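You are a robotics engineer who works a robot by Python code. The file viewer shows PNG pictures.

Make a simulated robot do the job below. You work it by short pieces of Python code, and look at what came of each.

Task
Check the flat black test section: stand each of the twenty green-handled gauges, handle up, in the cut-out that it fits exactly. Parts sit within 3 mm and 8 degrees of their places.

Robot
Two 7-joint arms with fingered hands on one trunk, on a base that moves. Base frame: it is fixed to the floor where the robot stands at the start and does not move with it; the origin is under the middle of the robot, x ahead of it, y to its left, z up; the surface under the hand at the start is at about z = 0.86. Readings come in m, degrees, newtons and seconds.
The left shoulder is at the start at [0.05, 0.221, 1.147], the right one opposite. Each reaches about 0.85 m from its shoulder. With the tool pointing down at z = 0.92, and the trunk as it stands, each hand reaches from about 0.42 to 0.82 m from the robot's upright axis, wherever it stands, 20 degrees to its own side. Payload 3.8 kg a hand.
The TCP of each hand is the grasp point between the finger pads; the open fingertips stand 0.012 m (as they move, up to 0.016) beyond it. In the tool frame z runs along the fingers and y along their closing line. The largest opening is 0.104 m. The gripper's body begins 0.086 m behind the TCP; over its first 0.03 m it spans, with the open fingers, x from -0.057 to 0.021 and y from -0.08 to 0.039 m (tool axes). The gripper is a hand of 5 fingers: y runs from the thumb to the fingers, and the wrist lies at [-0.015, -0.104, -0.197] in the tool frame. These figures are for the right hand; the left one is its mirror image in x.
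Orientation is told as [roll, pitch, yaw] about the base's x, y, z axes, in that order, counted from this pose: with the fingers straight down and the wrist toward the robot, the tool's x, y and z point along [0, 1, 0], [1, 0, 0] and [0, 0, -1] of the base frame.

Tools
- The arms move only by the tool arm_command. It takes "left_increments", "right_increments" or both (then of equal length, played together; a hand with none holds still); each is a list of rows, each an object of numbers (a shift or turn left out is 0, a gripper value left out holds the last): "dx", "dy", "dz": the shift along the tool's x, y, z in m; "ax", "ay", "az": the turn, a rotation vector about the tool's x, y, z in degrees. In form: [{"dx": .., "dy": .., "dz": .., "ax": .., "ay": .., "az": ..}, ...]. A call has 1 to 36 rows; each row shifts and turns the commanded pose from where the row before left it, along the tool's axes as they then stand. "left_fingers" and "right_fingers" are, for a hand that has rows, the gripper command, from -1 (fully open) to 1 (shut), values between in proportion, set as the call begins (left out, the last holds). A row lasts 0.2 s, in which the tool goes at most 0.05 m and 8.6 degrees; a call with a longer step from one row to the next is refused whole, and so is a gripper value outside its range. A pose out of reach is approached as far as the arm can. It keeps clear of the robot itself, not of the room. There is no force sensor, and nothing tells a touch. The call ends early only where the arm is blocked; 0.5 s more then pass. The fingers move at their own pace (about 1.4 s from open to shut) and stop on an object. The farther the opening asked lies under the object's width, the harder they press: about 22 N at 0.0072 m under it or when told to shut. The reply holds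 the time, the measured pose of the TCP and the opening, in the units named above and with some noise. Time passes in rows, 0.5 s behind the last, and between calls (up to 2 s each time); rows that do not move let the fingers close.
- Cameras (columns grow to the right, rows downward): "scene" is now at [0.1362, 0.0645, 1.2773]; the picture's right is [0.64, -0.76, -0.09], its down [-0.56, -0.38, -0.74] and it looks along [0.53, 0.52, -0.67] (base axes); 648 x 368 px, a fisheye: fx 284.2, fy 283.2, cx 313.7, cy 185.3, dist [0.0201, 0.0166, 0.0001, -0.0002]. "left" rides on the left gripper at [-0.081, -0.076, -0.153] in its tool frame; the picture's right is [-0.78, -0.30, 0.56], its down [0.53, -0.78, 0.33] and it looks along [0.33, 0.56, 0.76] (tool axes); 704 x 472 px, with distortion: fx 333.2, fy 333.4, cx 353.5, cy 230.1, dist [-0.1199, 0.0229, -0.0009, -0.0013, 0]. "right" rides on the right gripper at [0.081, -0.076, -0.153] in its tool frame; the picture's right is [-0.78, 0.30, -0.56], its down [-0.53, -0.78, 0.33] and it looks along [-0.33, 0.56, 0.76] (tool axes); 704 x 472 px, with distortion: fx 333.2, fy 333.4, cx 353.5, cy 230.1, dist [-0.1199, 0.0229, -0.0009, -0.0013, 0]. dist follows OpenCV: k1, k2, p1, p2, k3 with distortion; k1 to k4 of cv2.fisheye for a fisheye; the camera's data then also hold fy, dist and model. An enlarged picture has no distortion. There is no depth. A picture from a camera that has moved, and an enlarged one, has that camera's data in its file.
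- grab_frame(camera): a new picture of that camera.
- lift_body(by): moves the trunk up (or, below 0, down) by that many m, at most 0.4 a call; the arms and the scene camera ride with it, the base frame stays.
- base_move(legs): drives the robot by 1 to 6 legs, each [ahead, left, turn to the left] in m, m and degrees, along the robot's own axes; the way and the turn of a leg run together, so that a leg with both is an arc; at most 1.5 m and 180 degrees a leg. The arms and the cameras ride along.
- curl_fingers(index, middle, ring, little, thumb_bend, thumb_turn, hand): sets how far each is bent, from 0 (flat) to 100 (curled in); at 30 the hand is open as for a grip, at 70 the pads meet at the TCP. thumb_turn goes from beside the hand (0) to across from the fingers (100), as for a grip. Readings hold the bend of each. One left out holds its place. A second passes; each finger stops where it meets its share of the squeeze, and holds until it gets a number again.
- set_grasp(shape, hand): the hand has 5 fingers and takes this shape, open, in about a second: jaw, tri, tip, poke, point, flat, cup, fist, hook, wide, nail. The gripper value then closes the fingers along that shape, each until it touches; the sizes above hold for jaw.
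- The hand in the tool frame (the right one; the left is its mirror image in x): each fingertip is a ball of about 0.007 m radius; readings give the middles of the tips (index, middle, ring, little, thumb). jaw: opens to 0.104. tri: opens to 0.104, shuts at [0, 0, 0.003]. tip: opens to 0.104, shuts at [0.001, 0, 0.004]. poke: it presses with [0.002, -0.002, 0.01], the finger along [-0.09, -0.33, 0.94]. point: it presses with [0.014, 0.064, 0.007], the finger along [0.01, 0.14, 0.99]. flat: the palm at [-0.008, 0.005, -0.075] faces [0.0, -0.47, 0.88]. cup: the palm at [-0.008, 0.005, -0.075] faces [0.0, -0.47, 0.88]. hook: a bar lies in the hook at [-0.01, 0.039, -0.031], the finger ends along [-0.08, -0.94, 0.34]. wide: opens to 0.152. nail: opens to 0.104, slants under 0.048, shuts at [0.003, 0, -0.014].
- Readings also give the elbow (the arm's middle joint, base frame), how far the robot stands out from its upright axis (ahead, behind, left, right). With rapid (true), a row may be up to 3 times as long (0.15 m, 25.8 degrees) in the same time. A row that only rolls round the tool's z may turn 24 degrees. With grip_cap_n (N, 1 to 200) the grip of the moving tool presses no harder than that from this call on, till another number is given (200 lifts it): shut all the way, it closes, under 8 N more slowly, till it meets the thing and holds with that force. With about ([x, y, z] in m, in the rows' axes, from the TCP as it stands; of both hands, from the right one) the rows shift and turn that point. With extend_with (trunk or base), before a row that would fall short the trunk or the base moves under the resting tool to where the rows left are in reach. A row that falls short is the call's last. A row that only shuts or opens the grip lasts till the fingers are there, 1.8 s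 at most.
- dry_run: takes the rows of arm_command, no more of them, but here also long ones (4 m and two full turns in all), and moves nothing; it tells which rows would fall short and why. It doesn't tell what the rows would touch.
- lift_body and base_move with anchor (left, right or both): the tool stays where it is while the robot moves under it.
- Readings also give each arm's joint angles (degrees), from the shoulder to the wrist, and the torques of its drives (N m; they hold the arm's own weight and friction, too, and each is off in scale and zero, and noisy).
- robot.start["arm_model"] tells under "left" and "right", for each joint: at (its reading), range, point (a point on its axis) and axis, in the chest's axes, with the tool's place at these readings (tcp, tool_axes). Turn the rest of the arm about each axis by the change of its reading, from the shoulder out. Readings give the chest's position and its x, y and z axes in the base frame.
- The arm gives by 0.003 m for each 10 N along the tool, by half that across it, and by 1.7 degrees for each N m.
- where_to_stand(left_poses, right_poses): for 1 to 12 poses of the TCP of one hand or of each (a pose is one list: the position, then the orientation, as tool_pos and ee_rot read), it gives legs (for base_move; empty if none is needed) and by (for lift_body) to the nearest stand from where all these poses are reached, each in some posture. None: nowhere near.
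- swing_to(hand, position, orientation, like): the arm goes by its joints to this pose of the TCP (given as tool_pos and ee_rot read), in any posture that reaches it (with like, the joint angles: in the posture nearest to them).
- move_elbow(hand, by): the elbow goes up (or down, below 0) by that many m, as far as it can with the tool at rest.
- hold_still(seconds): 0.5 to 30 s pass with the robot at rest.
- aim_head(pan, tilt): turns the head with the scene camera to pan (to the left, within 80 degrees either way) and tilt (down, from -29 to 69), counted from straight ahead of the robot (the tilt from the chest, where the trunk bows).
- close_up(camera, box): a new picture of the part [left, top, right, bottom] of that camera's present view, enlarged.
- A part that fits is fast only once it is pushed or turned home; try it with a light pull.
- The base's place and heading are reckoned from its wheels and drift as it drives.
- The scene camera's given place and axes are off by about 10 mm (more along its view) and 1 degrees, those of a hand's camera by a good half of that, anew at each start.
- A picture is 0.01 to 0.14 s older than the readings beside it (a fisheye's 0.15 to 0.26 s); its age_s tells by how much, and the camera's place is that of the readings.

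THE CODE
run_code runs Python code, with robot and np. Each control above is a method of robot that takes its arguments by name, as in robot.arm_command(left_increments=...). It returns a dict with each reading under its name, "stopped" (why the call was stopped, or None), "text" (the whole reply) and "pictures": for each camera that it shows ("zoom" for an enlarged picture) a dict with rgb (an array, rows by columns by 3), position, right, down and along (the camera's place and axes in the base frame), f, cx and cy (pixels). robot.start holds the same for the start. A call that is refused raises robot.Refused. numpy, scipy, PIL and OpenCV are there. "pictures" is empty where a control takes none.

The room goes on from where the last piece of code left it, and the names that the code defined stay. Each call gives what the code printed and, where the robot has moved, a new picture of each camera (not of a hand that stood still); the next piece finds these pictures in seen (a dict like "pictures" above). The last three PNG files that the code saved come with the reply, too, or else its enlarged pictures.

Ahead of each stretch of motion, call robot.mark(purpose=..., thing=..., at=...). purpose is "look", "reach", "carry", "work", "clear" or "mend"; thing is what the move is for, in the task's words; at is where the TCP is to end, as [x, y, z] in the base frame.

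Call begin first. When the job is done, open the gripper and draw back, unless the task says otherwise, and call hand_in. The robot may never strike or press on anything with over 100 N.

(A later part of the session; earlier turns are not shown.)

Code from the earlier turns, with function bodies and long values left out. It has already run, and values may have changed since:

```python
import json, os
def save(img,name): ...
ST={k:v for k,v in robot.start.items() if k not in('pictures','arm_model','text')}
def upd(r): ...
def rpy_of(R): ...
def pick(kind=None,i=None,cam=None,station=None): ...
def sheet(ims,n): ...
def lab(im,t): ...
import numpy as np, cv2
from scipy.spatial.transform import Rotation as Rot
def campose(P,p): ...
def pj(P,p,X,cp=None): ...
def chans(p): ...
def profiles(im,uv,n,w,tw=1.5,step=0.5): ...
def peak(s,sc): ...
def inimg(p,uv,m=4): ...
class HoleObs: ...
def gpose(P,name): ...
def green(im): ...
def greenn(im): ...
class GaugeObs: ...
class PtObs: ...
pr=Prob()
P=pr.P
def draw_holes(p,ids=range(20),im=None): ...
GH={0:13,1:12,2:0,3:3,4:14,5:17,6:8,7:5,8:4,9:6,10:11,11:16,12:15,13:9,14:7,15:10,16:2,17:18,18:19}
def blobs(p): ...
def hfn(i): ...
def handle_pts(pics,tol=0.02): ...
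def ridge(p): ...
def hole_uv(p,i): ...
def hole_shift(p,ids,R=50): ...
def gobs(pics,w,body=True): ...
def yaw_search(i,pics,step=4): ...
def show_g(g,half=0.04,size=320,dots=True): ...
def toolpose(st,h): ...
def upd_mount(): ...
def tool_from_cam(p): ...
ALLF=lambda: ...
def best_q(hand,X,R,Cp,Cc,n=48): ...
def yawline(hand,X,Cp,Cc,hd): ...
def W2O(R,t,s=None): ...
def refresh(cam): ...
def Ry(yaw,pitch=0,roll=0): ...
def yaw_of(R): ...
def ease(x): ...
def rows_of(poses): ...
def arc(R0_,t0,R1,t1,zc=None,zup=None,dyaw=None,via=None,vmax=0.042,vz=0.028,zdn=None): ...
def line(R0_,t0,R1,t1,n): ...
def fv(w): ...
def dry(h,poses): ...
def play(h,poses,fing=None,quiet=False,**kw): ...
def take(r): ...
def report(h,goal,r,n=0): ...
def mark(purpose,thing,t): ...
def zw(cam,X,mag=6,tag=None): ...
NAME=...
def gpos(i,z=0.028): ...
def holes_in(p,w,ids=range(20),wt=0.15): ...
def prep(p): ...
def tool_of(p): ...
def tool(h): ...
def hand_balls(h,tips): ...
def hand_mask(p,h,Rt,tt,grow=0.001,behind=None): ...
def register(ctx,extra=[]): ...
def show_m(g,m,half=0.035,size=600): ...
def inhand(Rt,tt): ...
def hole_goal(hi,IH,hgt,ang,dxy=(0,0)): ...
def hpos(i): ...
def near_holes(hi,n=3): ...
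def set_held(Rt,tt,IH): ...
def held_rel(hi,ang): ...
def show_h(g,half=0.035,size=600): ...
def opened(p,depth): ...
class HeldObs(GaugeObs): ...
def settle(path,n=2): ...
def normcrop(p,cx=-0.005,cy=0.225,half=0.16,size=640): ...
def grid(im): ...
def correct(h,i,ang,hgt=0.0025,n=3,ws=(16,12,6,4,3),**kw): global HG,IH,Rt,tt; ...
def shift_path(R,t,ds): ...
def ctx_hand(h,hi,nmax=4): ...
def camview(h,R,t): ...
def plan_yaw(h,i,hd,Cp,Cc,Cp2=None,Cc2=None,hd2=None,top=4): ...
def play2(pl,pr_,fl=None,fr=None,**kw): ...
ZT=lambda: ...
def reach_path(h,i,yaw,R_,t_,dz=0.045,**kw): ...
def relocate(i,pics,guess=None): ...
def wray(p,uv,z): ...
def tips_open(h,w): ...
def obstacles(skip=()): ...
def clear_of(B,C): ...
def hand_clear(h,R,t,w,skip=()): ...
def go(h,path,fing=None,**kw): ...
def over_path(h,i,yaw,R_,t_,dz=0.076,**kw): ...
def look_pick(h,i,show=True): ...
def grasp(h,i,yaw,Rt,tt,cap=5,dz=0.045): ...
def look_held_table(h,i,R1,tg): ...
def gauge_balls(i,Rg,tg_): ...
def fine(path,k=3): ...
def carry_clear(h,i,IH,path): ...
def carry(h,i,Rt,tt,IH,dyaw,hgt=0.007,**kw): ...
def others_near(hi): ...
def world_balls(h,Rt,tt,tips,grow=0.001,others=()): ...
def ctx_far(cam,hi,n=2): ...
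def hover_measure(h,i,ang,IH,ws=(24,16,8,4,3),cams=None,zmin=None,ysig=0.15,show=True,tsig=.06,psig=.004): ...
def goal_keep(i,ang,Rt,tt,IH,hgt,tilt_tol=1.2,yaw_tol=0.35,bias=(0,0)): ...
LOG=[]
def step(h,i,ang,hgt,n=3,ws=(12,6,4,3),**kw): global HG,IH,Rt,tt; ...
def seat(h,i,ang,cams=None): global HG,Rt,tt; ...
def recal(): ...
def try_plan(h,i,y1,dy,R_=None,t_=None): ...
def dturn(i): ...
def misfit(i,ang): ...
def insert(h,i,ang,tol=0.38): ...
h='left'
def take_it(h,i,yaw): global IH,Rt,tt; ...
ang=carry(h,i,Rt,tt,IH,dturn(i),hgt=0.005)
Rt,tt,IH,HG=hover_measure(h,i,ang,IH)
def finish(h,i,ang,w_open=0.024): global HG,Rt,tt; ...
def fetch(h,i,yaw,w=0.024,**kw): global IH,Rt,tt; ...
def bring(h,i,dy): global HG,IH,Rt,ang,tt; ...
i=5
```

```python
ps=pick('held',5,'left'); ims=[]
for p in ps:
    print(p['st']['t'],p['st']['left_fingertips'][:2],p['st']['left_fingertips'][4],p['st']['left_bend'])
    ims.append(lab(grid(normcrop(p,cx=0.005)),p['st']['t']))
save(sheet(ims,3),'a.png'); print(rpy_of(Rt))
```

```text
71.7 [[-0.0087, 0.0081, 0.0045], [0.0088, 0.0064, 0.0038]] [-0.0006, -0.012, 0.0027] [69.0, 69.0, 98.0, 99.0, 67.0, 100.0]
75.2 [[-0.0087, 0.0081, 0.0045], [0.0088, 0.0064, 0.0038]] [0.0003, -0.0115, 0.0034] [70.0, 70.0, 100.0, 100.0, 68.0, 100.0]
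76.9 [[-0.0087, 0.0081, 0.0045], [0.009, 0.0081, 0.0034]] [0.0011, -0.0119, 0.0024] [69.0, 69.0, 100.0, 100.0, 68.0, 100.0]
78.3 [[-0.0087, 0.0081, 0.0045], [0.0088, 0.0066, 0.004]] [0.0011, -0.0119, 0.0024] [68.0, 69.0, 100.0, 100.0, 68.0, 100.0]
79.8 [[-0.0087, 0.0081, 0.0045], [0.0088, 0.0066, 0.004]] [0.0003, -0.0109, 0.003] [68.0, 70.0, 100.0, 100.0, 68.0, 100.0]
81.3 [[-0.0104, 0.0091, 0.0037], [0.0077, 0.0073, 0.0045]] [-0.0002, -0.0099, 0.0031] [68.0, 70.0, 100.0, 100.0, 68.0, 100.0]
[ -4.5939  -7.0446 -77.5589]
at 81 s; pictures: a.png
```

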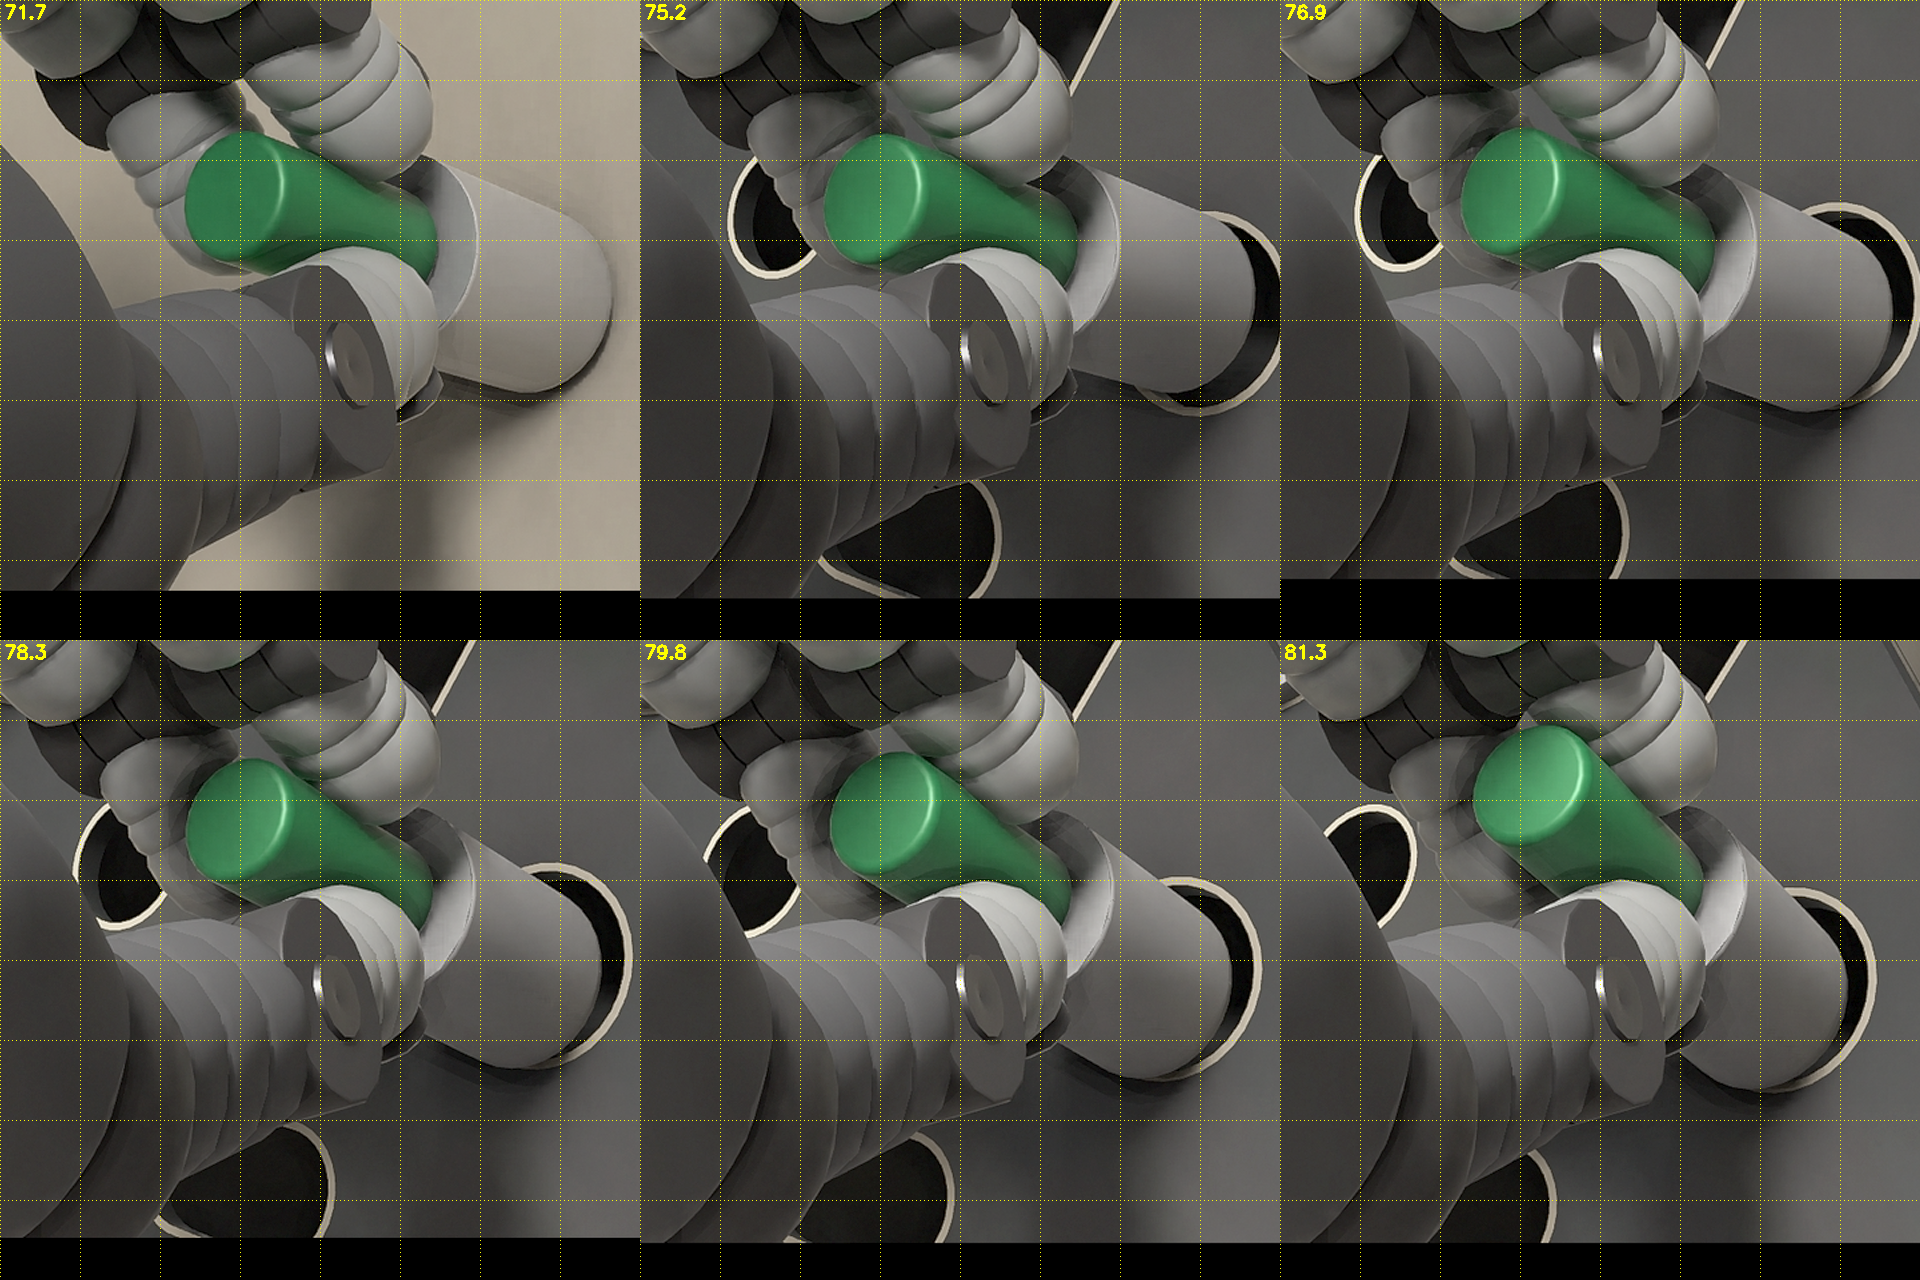

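```python
ims=[]
for c in('left','scene','right'):
    p=zw(c,hpos(17),7,('x',5)); X=hpos(17); R,t=campose(P,p); uv=pj(P,p,X[None])[0]; s=0.022*p['f']/((X-t)@R[:,2]); k=2*s/640
    im=cv2.warpAffine(p['rgb'],np.array([[k,0,uv[0]-s],[0,k,uv[1]-s]]),(640,640),flags=cv2.INTER_CUBIC|cv2.WARP_INVERSE_MAP); ims.append((255*(im/255.)**0.5).astype(np.uint8))
for c in('left','scene','right'):
    p=[q for q in pick('h',17,c,1)][0]; X=hpos(17); R,t=campose(P,p); uv=pj(P,p,X[None])[0]; s=0.022*p['f']/((X-t)@R[:,2]); k=2*s/640
    im=cv2.warpAffine(p['rgb'],np.array([[k,0,uv[0]-s],[0,k,uv[1]-s]]),(640,640),flags=cv2.INTER_CUBIC|cv2.WARP_INVERSE_MAP); ims.append((255*(im/255.)**0.5).astype(np.uint8))
save(sheet(ims,3),'a.png')
for k in(17,16,18,12,5,6): print(k,P['h%d'%k],P['hs%d'%k])
print(P['gs5'],P['zs'],P['zt'],P['gd'])
for p in ps: print(p['st']['t'],p['st']['left_joint torques'],p['st']['left_tool_pos'])
```

```text
17 [0.069  0.5849 0.3072] [0.0108]
16 [0.0547 0.6284 0.3174] [0.0083]
18 [0.0834 0.5413 0.8414] [0.0103]
12 [0.1412 0.5121 0.3072] [0.0148]
5 [0.1705 0.57   1.8889] [0.0153 0.0089]
6 [ 0.1848  0.5264 -0.7296] [0.0123 0.0073]
[0.0099] [0.89] [0.8621] [0.0281 0.0532 0.0057 0.    ]
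71.7 [23.5, 1.02, 6.58, -2.95, 0.79, 0.17, -0.03] [0.2936, 0.7205, 0.9059]
75.2 [13.38, 4.03, 7.62, -1.06, 0.7, 0.3, 0.04] [0.0692, 0.5853, 0.9411]
76.9 [12.77, 4.26, 7.57, -1.19, 0.77, 0.25, 0.01] [0.0698, 0.5858, 0.9374]
78.3 [12.2, 4.56, 6.98, -1.06, 0.74, 0.3, 0.0] [0.0693, 0.5855, 0.937]
79.8 [12.0, 4.7, 7.24, -1.19, 0.82, 0.23, -0.03] [0.0685, 0.5863, 0.9375]
81.3 [10.81, 4.42, 5.67, -1.2, -0.08, 0.22, -0.12] [0.0679, 0.5857, 0.9326]
at 81 s; pictures: a.png
```

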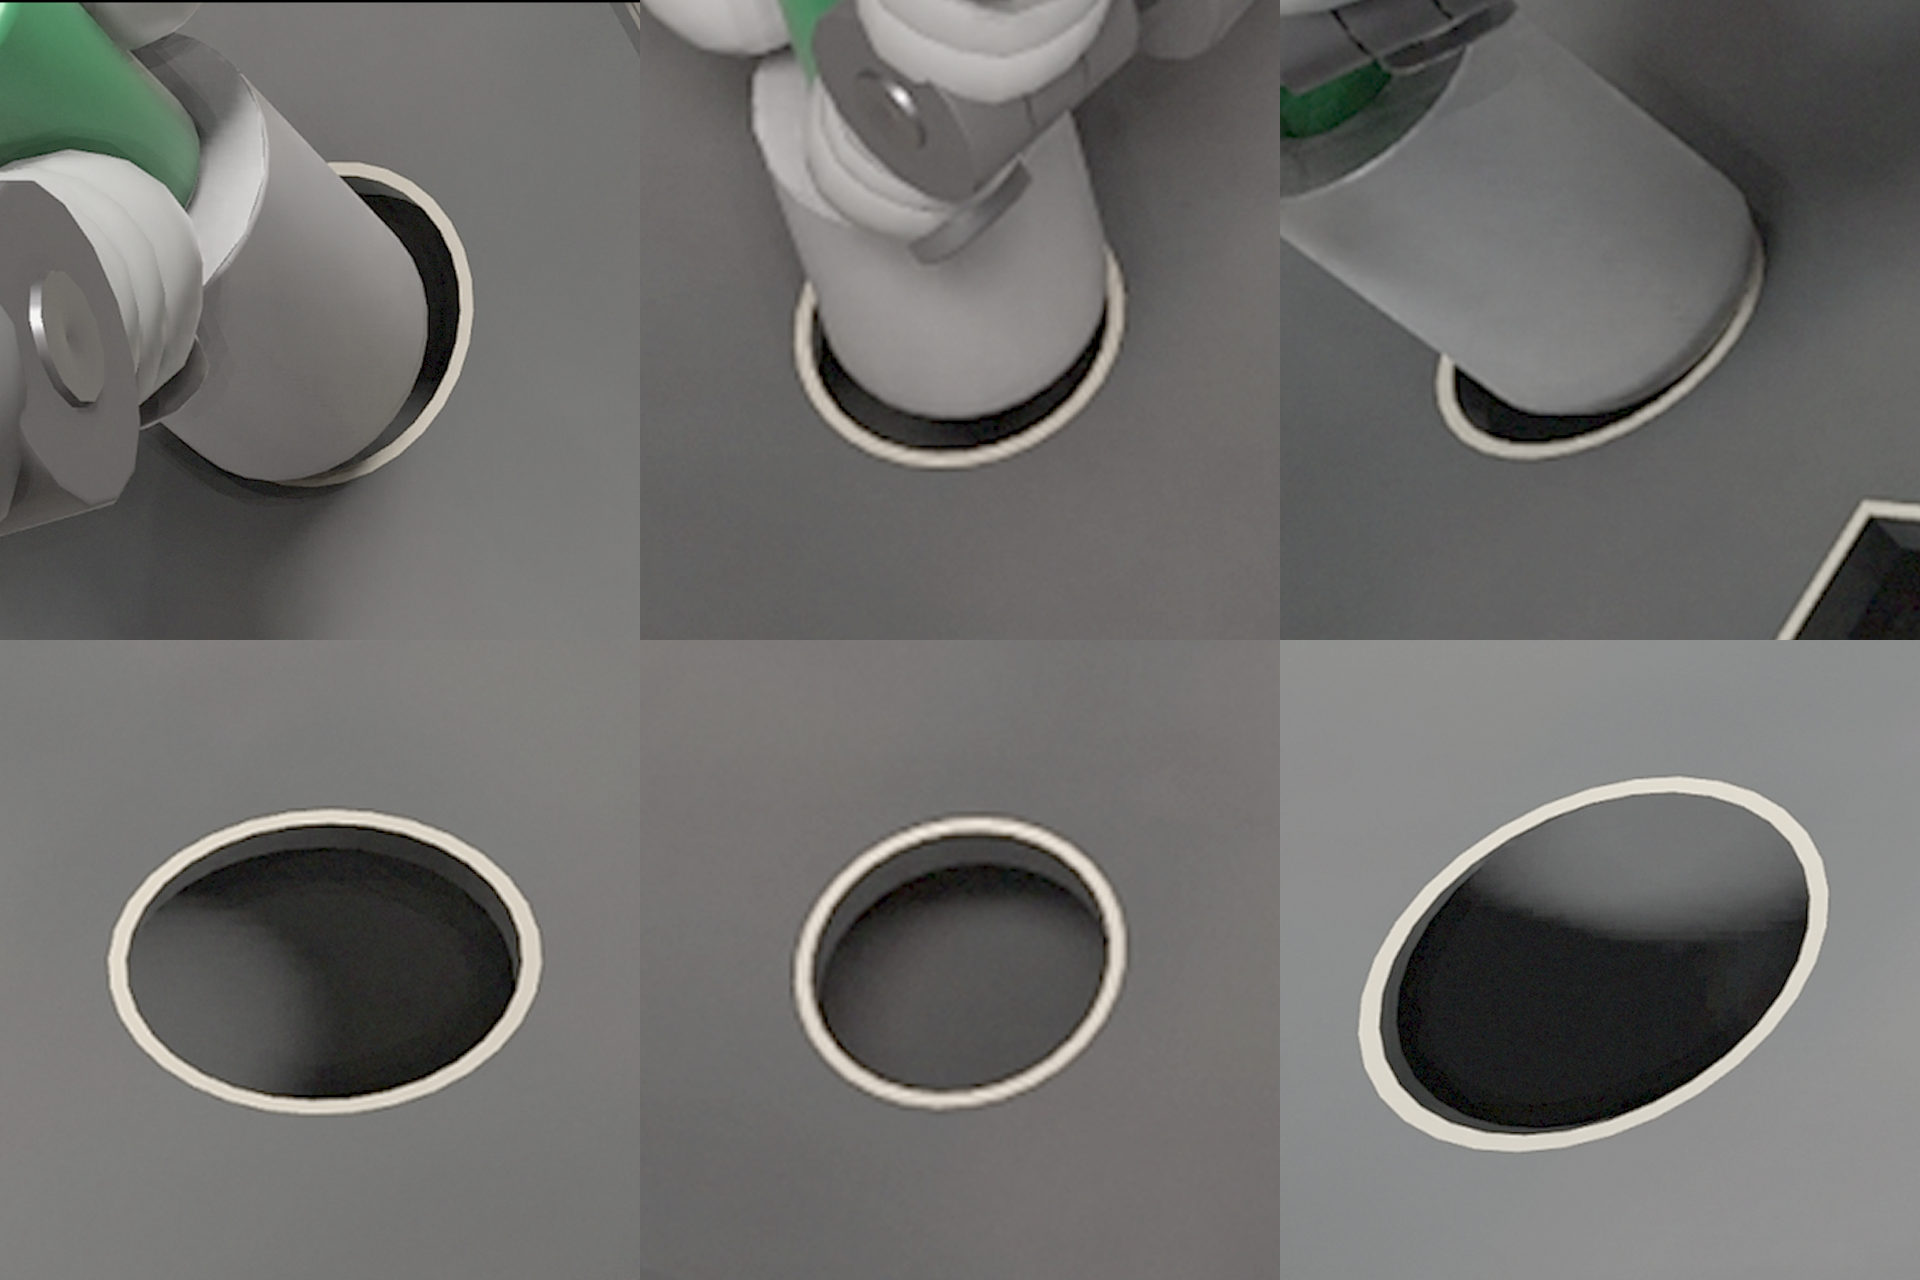

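```python
mark('mend',NAME[i],tt+[0,0,0.007])
path=line(Rt,tt,Rt,tt+[0,0,0.007],3); go(h,settle(path,3)); IH0=IH
Rt,tt,IH,HG=hover_measure(h,i,ang,IH); print('tool err',((tt-path[-1][1])*1000).round(2),'in-hand change',((IH[1]-IH0[1])*1000).round(2),np.degrees(Rot.from_matrix(IH[0]@IH0[0].T).as_rotvec()).round(1))
print(ST['left_fingertips'],ST['left_joint torques'],IH[1]*1000,IH[0][:,2])
```

```text
left 6 rows t=82.6 stop=None err [-0.6  0.7 -4.5] w 0.0032 q [-40. 102.  40. 119. 136. -62. -71.]
  reg 0.19 [239, 1187, 656] pred [ 1.92  1.92  5.15  0.33  3.15 -4.87]
  MEAS [-0.46  0.82  3.98  0.33  1.58 -0.73] sd [0.03 0.03 0.04] [0.  0.1 0.1] rms 0.79 [(87, 100), (68, 71), (65, 82)]
tool err [ 0.13  0.76 -3.08] in-hand change [-2.45  0.42  1.44] [-0.7 -4.3 -0.5]
[[-0.0104, 0.0091, 0.0037], [0.0077, 0.0073, 0.0045], [0.0253, -0.0051, -0.0643], [0.037, -0.006, -0.0686], [0.0001, -0.0103, 0.0031]] [13.46, 4.11, 7.6, -0.67, 0.94, 0.22, -0.02] [ 2.6362 -4.4208 42.9967] [-0.0985  0.1442 -0.9846]
at 83 s; pictures: scene, left, a.png
```

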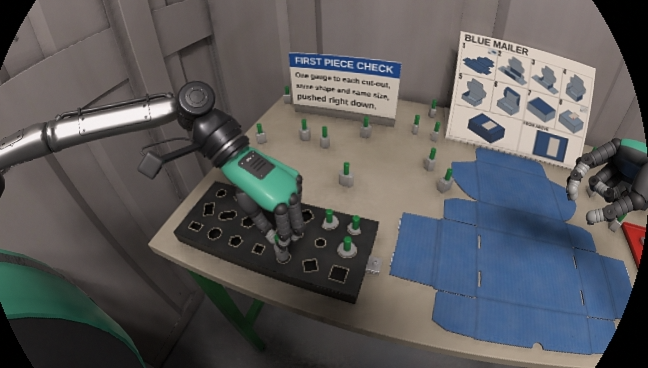

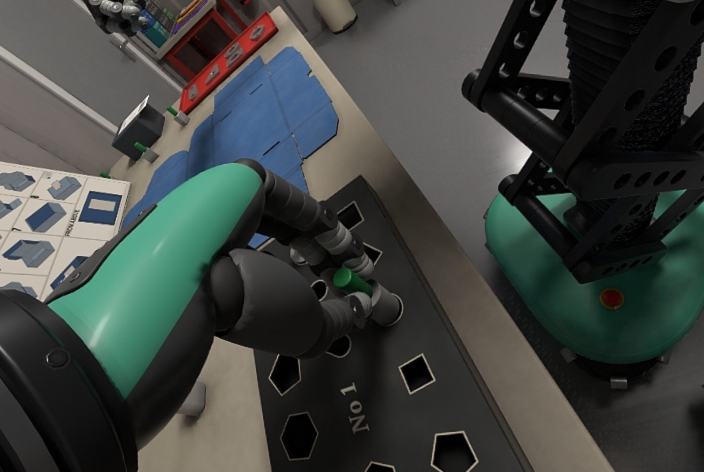

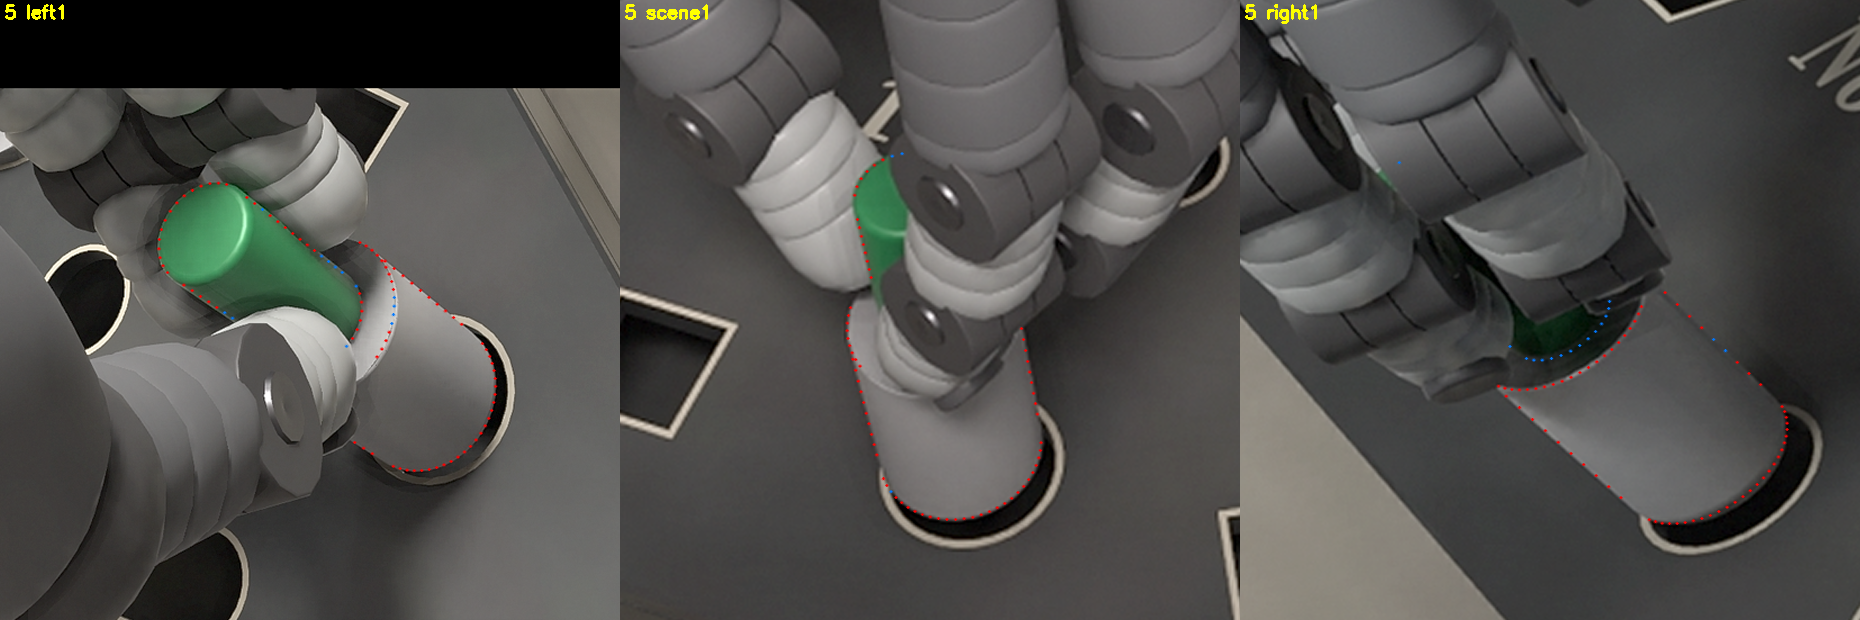

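```python
FOOT=0.0021
def step(h,i,ang,hgt,n=3,ws=(12,6,4,3),**kw):
    global Rt,tt,IH,HG
    R1,t1=goal_keep(i,ang,Rt,tt,IH,hgt,**kw); d=(t1-tt)*1000; IH0=IH
    if hgt<0:
        h0=held_rel(GH[i],ang)[2]/1000; Ra,ta=goal_keep(i,ang,Rt,tt,IH,max(h0-0.0005,min(h0,FOOT+0.0004)),**kw)
        path=[(Rt,tt),(Ra,ta)]+[(R1,ta+(t1-ta)*f) for f in(0.3,0.7,1.0)]
    else: path=line(Rt,tt,R1,t1,n)
    go(h,settle(path,3))
    Rt,tt,IH,HG=hover_measure(h,i,ang,IH,ws=ws,zmin=P['zs'][0]+0.0005 if hgt<0 else None)
    dr=np.degrees(Rot.from_matrix(IH[0]@IH0[0].T).as_rotvec())
    print('  move',d.round(2),'tool err',((tt-t1)*1000).round(2),'in-hand change',((IH[1]-IH0[1])*1000).round(2),dr.round(1))
    LOG.append((h,i,hgt,d,(tt-t1)*1000,(IH[1]-IH0[1])*1000,dr)); return held_rel(GH[i],ang)
def insert(h,i,ang,tol=0.4):
    m=held_rel(GH[i],ang)
    for k in range(3):
        if misfit(i,ang)<tol and m[2]<4.3: break
        big=abs(m[3])>3 or np.hypot(m[4],m[5])>2.5
        hg=min(m[2]/1000,0.0044 if big else 0.0035) if k==0 else max(0.003,min(0.0034,m[2]/1000-0.0004))
        m=step(h,i,ang,max(hg,0.003),n=4 if big else 3 if k==0 else 2,tilt_tol=1.2 if k==0 else 2.0); print('  misfit %.2f'%misfit(i,ang))
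        assert np.abs(LOG[-1][6][:2]).max()<1.6,'tilted in the fingers'
        if m[2]<FOOT*1000-0.4 and misfit(i,ang)<0.7: break
    assert misfit(i,ang)<0.7
    mark('work',NAME[i],tt-[0,0,0.027]); m=step(h,i,ang,-0.002,ws=(24,12,6,4,3),tilt_tol=2.5)
    assert m[2]<-0.6 and np.hypot(m[4],m[5])<3,'not entered'
insert(h,i,ang)
```

```text
left 6 rows t=83.9 stop=None err [-0.1  0.7 -0.7] w 0.0036 q [-41. 102.  40. 118. 139. -63. -73.]
  reg 0.16 [254, 1196, 644] pred [ 0.25 -0.16  3.68  0.29 -0.19 -0.03]
  MEAS [ 0.11  0.13  3.96  0.29 -0.05 -0.13] sd [0.03 0.03 0.04] [0.  0.1 0.1] rms 0.59 [(88, 101), (68, 71), (62, 83)]
  move [ 1.01  0.37 -0.53] tool err [ 0.23 -0.02  0.17] in-hand change [-0.1  -0.27 -0.31] [0.1 0.1 0. ]
  misfit 0.17
  left 7 rows t=85.4 stop=None err [-1.3  1.1  0.3] w 0.0017 q [-42. 102.  39. 118. 139. -62. -74.]
  reg 0.17 [228, 1162, 635] pred [-0.54  0.49 -1.86  0.3  -0.04 -0.13]
  MEAS [ 0.37 -0.09 -2.51  0.3  -1.   -1.54] sd [0.06 0.08 0.07] [0.  0.1 0.1] rms 0.80 [(59, 73), (43, 48), (49, 57)]
  move [-0.11 -0.13 -5.96] tool err [-0.55  0.48  0.14] in-hand change [0.83 0.67 0.68] [-1.2  1.2  0.3]
at 85 s; pictures: scene, left, a.png
```

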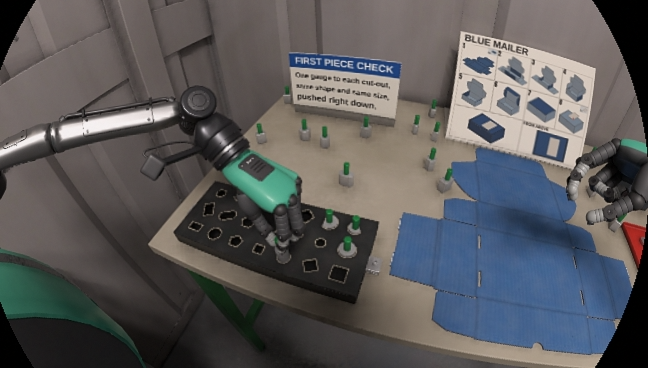

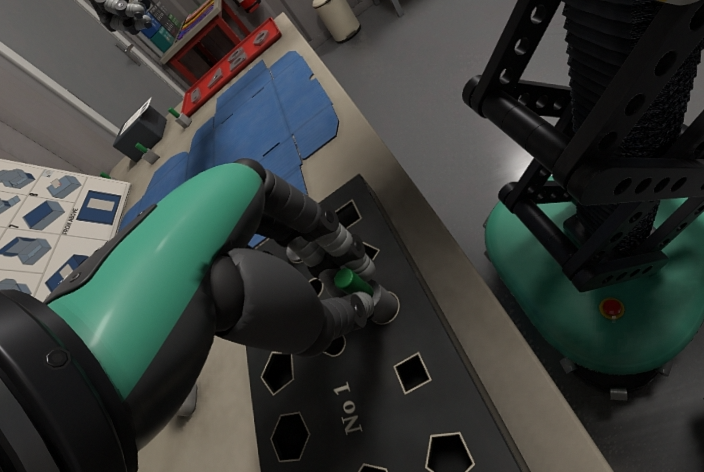

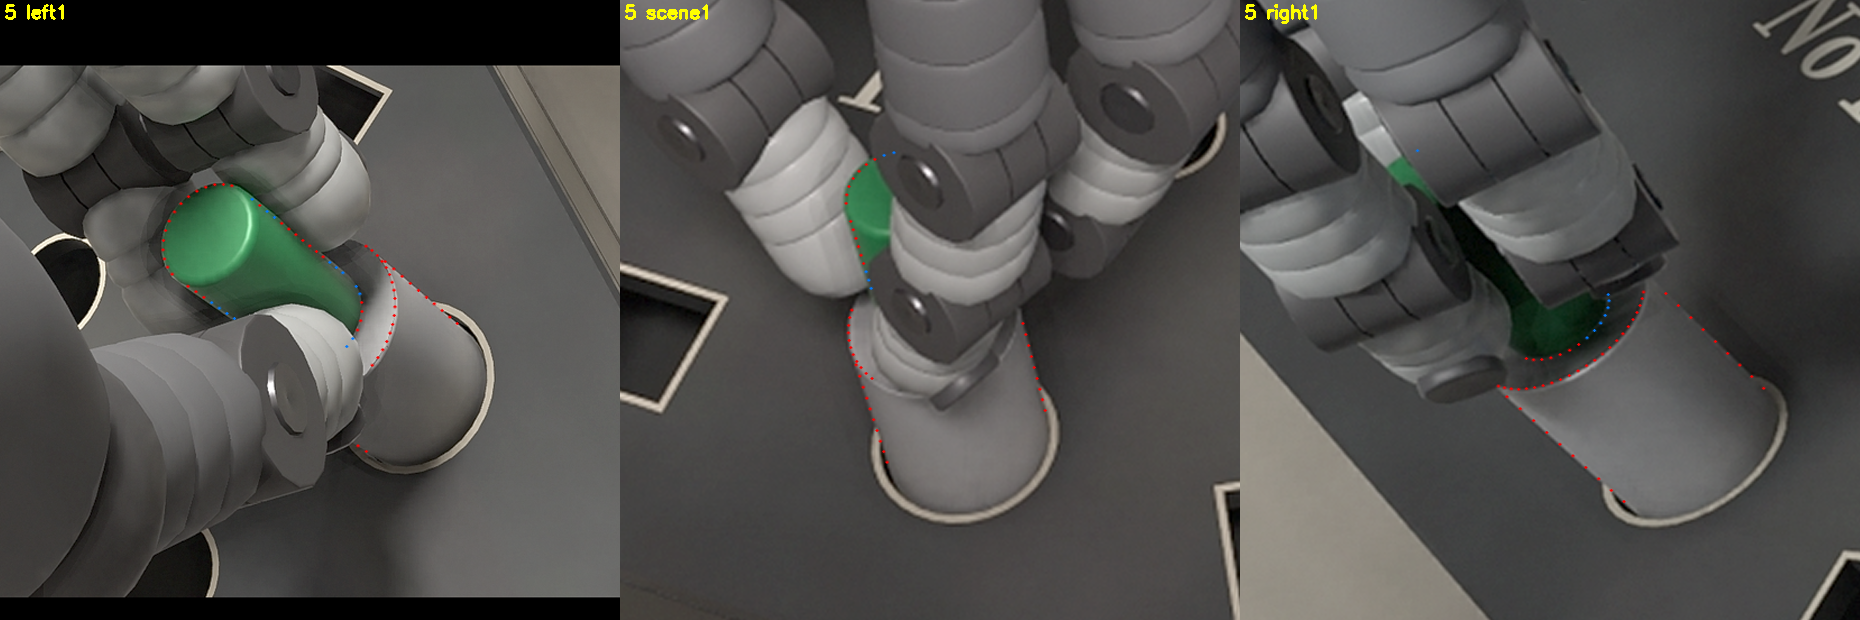

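```python
def bring(h,i,dy):
    global Rt,tt,IH,HG,ang
    ang=carry(h,i,Rt,tt,IH,dy,hgt=0.0072); Rt,tt,IH,HG=hover_measure(h,i,ang,IH); print('  misfit %.2f'%misfit(i,ang))
    assert all(g.n>0.55*g.nvis for g in HG[:1]) and pr.rms<1.25
finish(h,i,ang); os.replace('a.png','s.png')
i=2; print(try_plan(h,i,16.6-75,dturn(i)).split('\n')[0]); fetch(h,i,16.6-75); bring(h,i,dturn(i))
```

```text
release opening 0.024 clearance (np.float64(0.05092706666982973), 7)
  left 4 rows t=86.7 stop=None err [-0.7 -0.2  0.4] w 0.0019 q [-45. 105.  38. 117. 139. -60. -75.]
  SEAT 5 [  0.05  -0.01 -23.93   0.     0.37   0.19] [(74, 90), (66, 66)] t 88.4
every row is in reach
reach gauge 2 clearance on the way 5.6 (g5), at the grasp 119.0 (g6)
  left 12 rows t=91.2 stop=None err [ 0.   0.1 -1.5] w 0.0238 q [-50. 118.  42.  81. 146. -62. -78.]
  handle in tool frame [ 0.1 -0.8 34.8] view [ 1.  -0.3 -0.3 -0.9 -0.9 -0.5] rms 0.61 144 / 159
  left 4 rows t=92.3 stop=None err [-2.2  0.3 -1.5] w 0.0238 q [-54. 118.  42.  81. 146. -59. -81.]
  shut t 93.6 0.0035 [[-0.0087, 0.0055, 0.0042], [0.0077, 0.0096, 0.0037]] [0.0001, -0.0116, 0.003] [70.0, 68.0, 95.0, 96.0, 68.0, 100.0]
  moved by grip [1.  0.3 0. ] [-0.3  0.3  0.2] handle in tool [1.1 0.5 4. ] rms 0.84 83 / 93
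  carry: yaw -58 -> -63, clearance 124.2 mm to gauge 6
  left 11 rows t=96.0 stop=None err [-0.7  1.1 -0.5] w 0.0025 q [-36.  98.  38.  92. 133. -74. -81.]
  reg 0.18 [1151, 1555, 1328] pred [-1.04  0.18  6.69 -0.31  0.11 -0.09]
  MEAS [-1.14 -0.24  6.84  4.17  0.96  0.63] sd [0.03 0.04 0.04] [0.3 0.1 0.1] rms 0.69 [(84, 100), (100, 107), (105, 113)]
  misfit 1.51
at 96 s; pictures: scene, left, s.png, p.png, a.png
```

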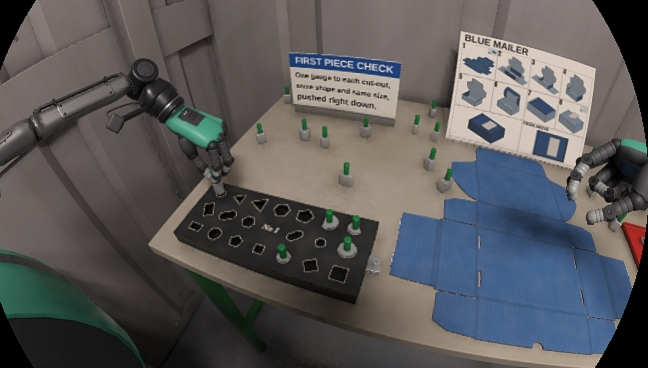

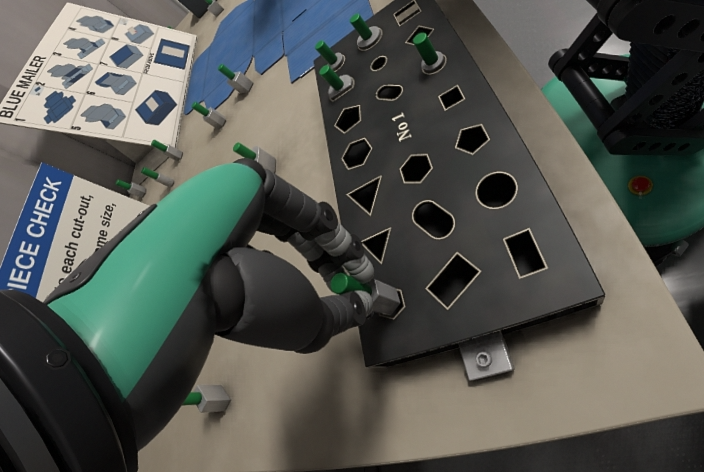

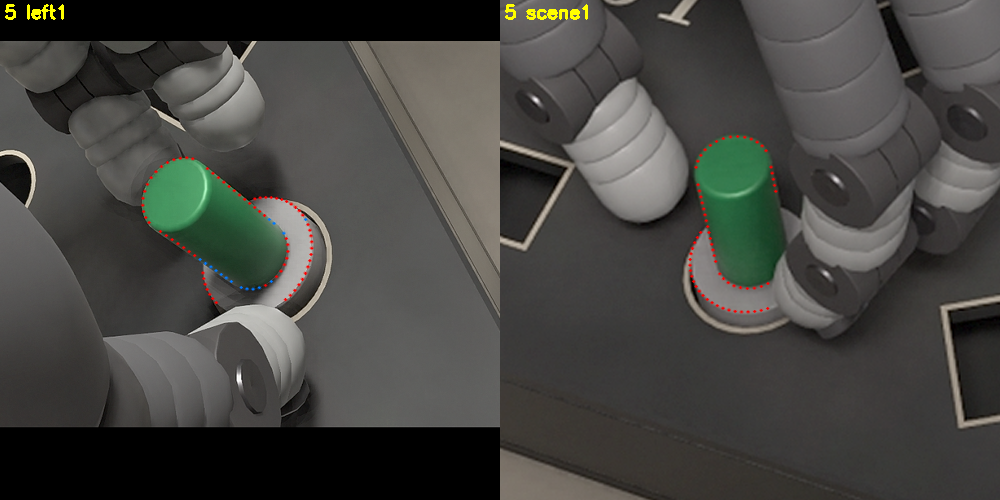

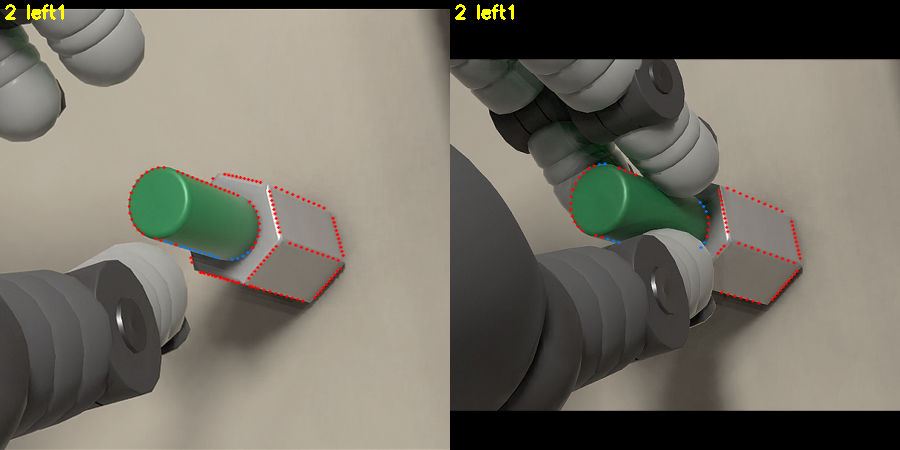

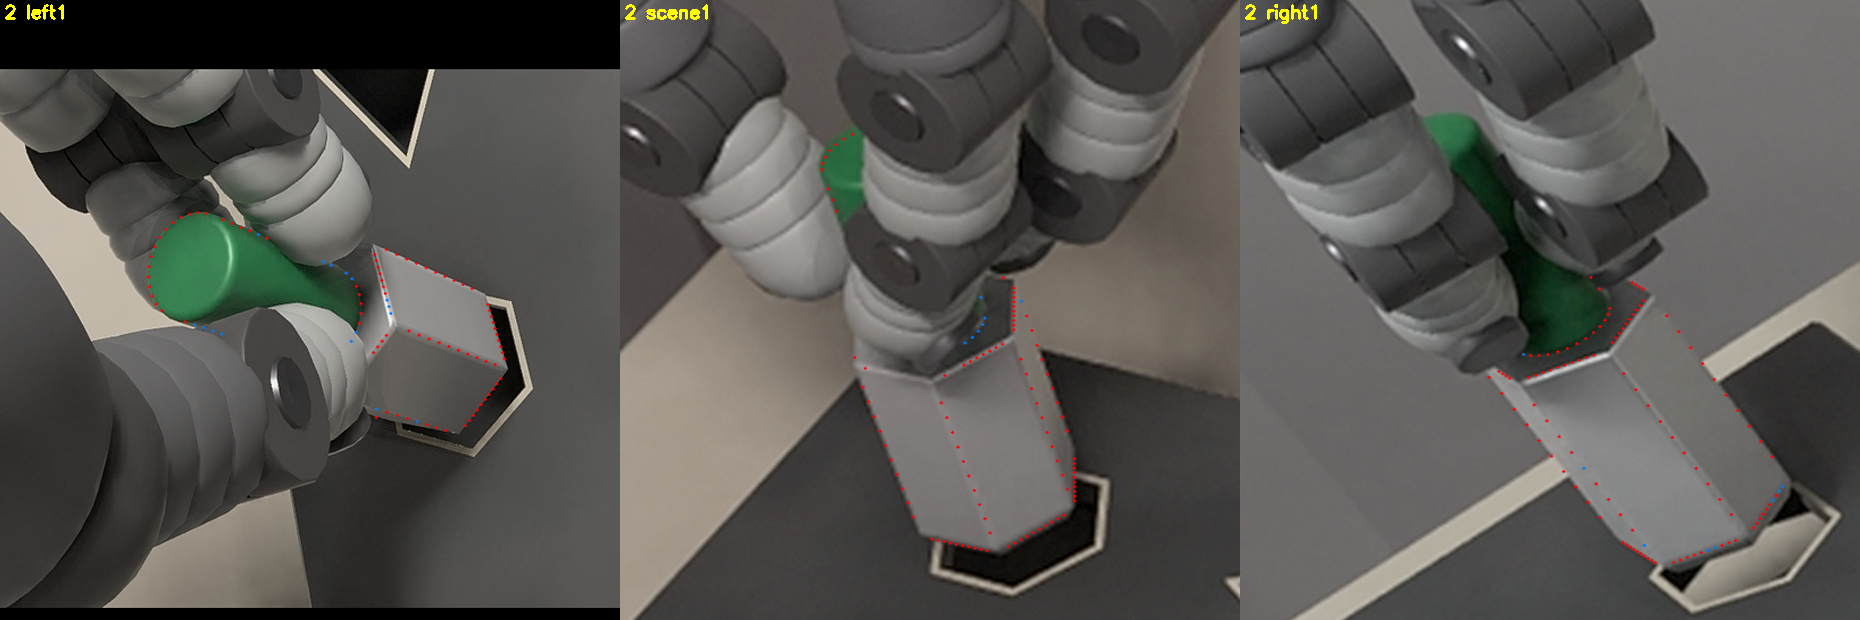

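```python
insert(h,i,ang); os.replace('a.png','e.png'); finish(h,i,ang)
for j,y in((6,-80),(6,-70)): print(j,y,round(dturn(j)),try_plan('left',j,16.6+y,dturn(j)).split('\n')[0][:330])
```

```text
left 7 rows t=97.5 stop=None err [ 0.6  1.6 -0.1] w 0.0025 q [-38. 101.  37.  89. 135. -75. -86.]
  reg 0.18 [1234, 1552, 1329] pred [0.92 0.52 4.82 0.36 0.99 0.51]
  MEAS [0.98 0.41 4.6  0.23 0.93 0.59] sd [0.03 0.04 0.04] [0.3 0.1 0.1] rms 0.61 [(82, 99), (99, 109), (106, 117)]
  move [ 1.22  0.35 -2.44] tool err [0.82 0.49 0.42] in-hand change [0.01 0.12 0.23] [-0.  -0.1  0.1]
  misfit 1.08
  left 5 rows t=98.6 stop=None err [-0.5  1.6  0. ] w 0.0025 q [-38. 101.  37.  90. 135. -75. -85.]
  reg 0.18 [1238, 1542, 1323] pred [ 0.12 -0.31  3.75  0.25  0.91  0.56]
  MEAS [ 0.13 -0.31  3.79  0.24  0.95  0.63] sd [0.03 0.04 0.04] [0.3 0.1 0.1] rms 0.58 [(82, 99), (99, 108), (104, 117)]
  move [-0.98 -0.41 -1.2 ] tool err [ 0.09 -0.3   0.35] in-hand change [ 0.01 -0.   -0.03] [ 0.1 -0.1  0. ]
  misfit 0.32
  left 7 rows t=100.4 stop=None err [ 1.   0.9 -0. ] w 0.0037 q [-39. 101.  37.  90. 135. -74. -86.]
  reg 0.18 [1159, 1537, 1322] pred [ 0.42 -0.27 -2.26  0.23  0.94  0.65]
  MEAS [ 0.27  0.09 -1.91 -2.45  1.08  1.18] sd [0.07 0.06 0.07] [0.3 0.1 0.2] rms 0.86 [(67, 78), (68, 77), (75, 85)]
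  move [-0.15  0.34 -5.79] tool err [ 0.46 -0.3  -0.26] in-hand change [ 0.01 -0.39 -0.34] [ 0.3 -0.5  2.7]
  release opening 0.024 clearance (np.float64(0.16080415089756925), 5)
  left 4 rows t=101.4 stop=None err [-0.8 -0.7  0.7] w 0.0034 q [-41. 100.  36.  90. 136. -70. -88.]
  SEAT 2 [ -0.13   0.12 -24.09  -1.42   0.26  -0.04] [(68, 85), (53, 53)] t 103.1
6 -80 38 every row is in reach
6 -70 38 every row is in reach
at 103 s; pictures: scene, left, e.png, a.png
```

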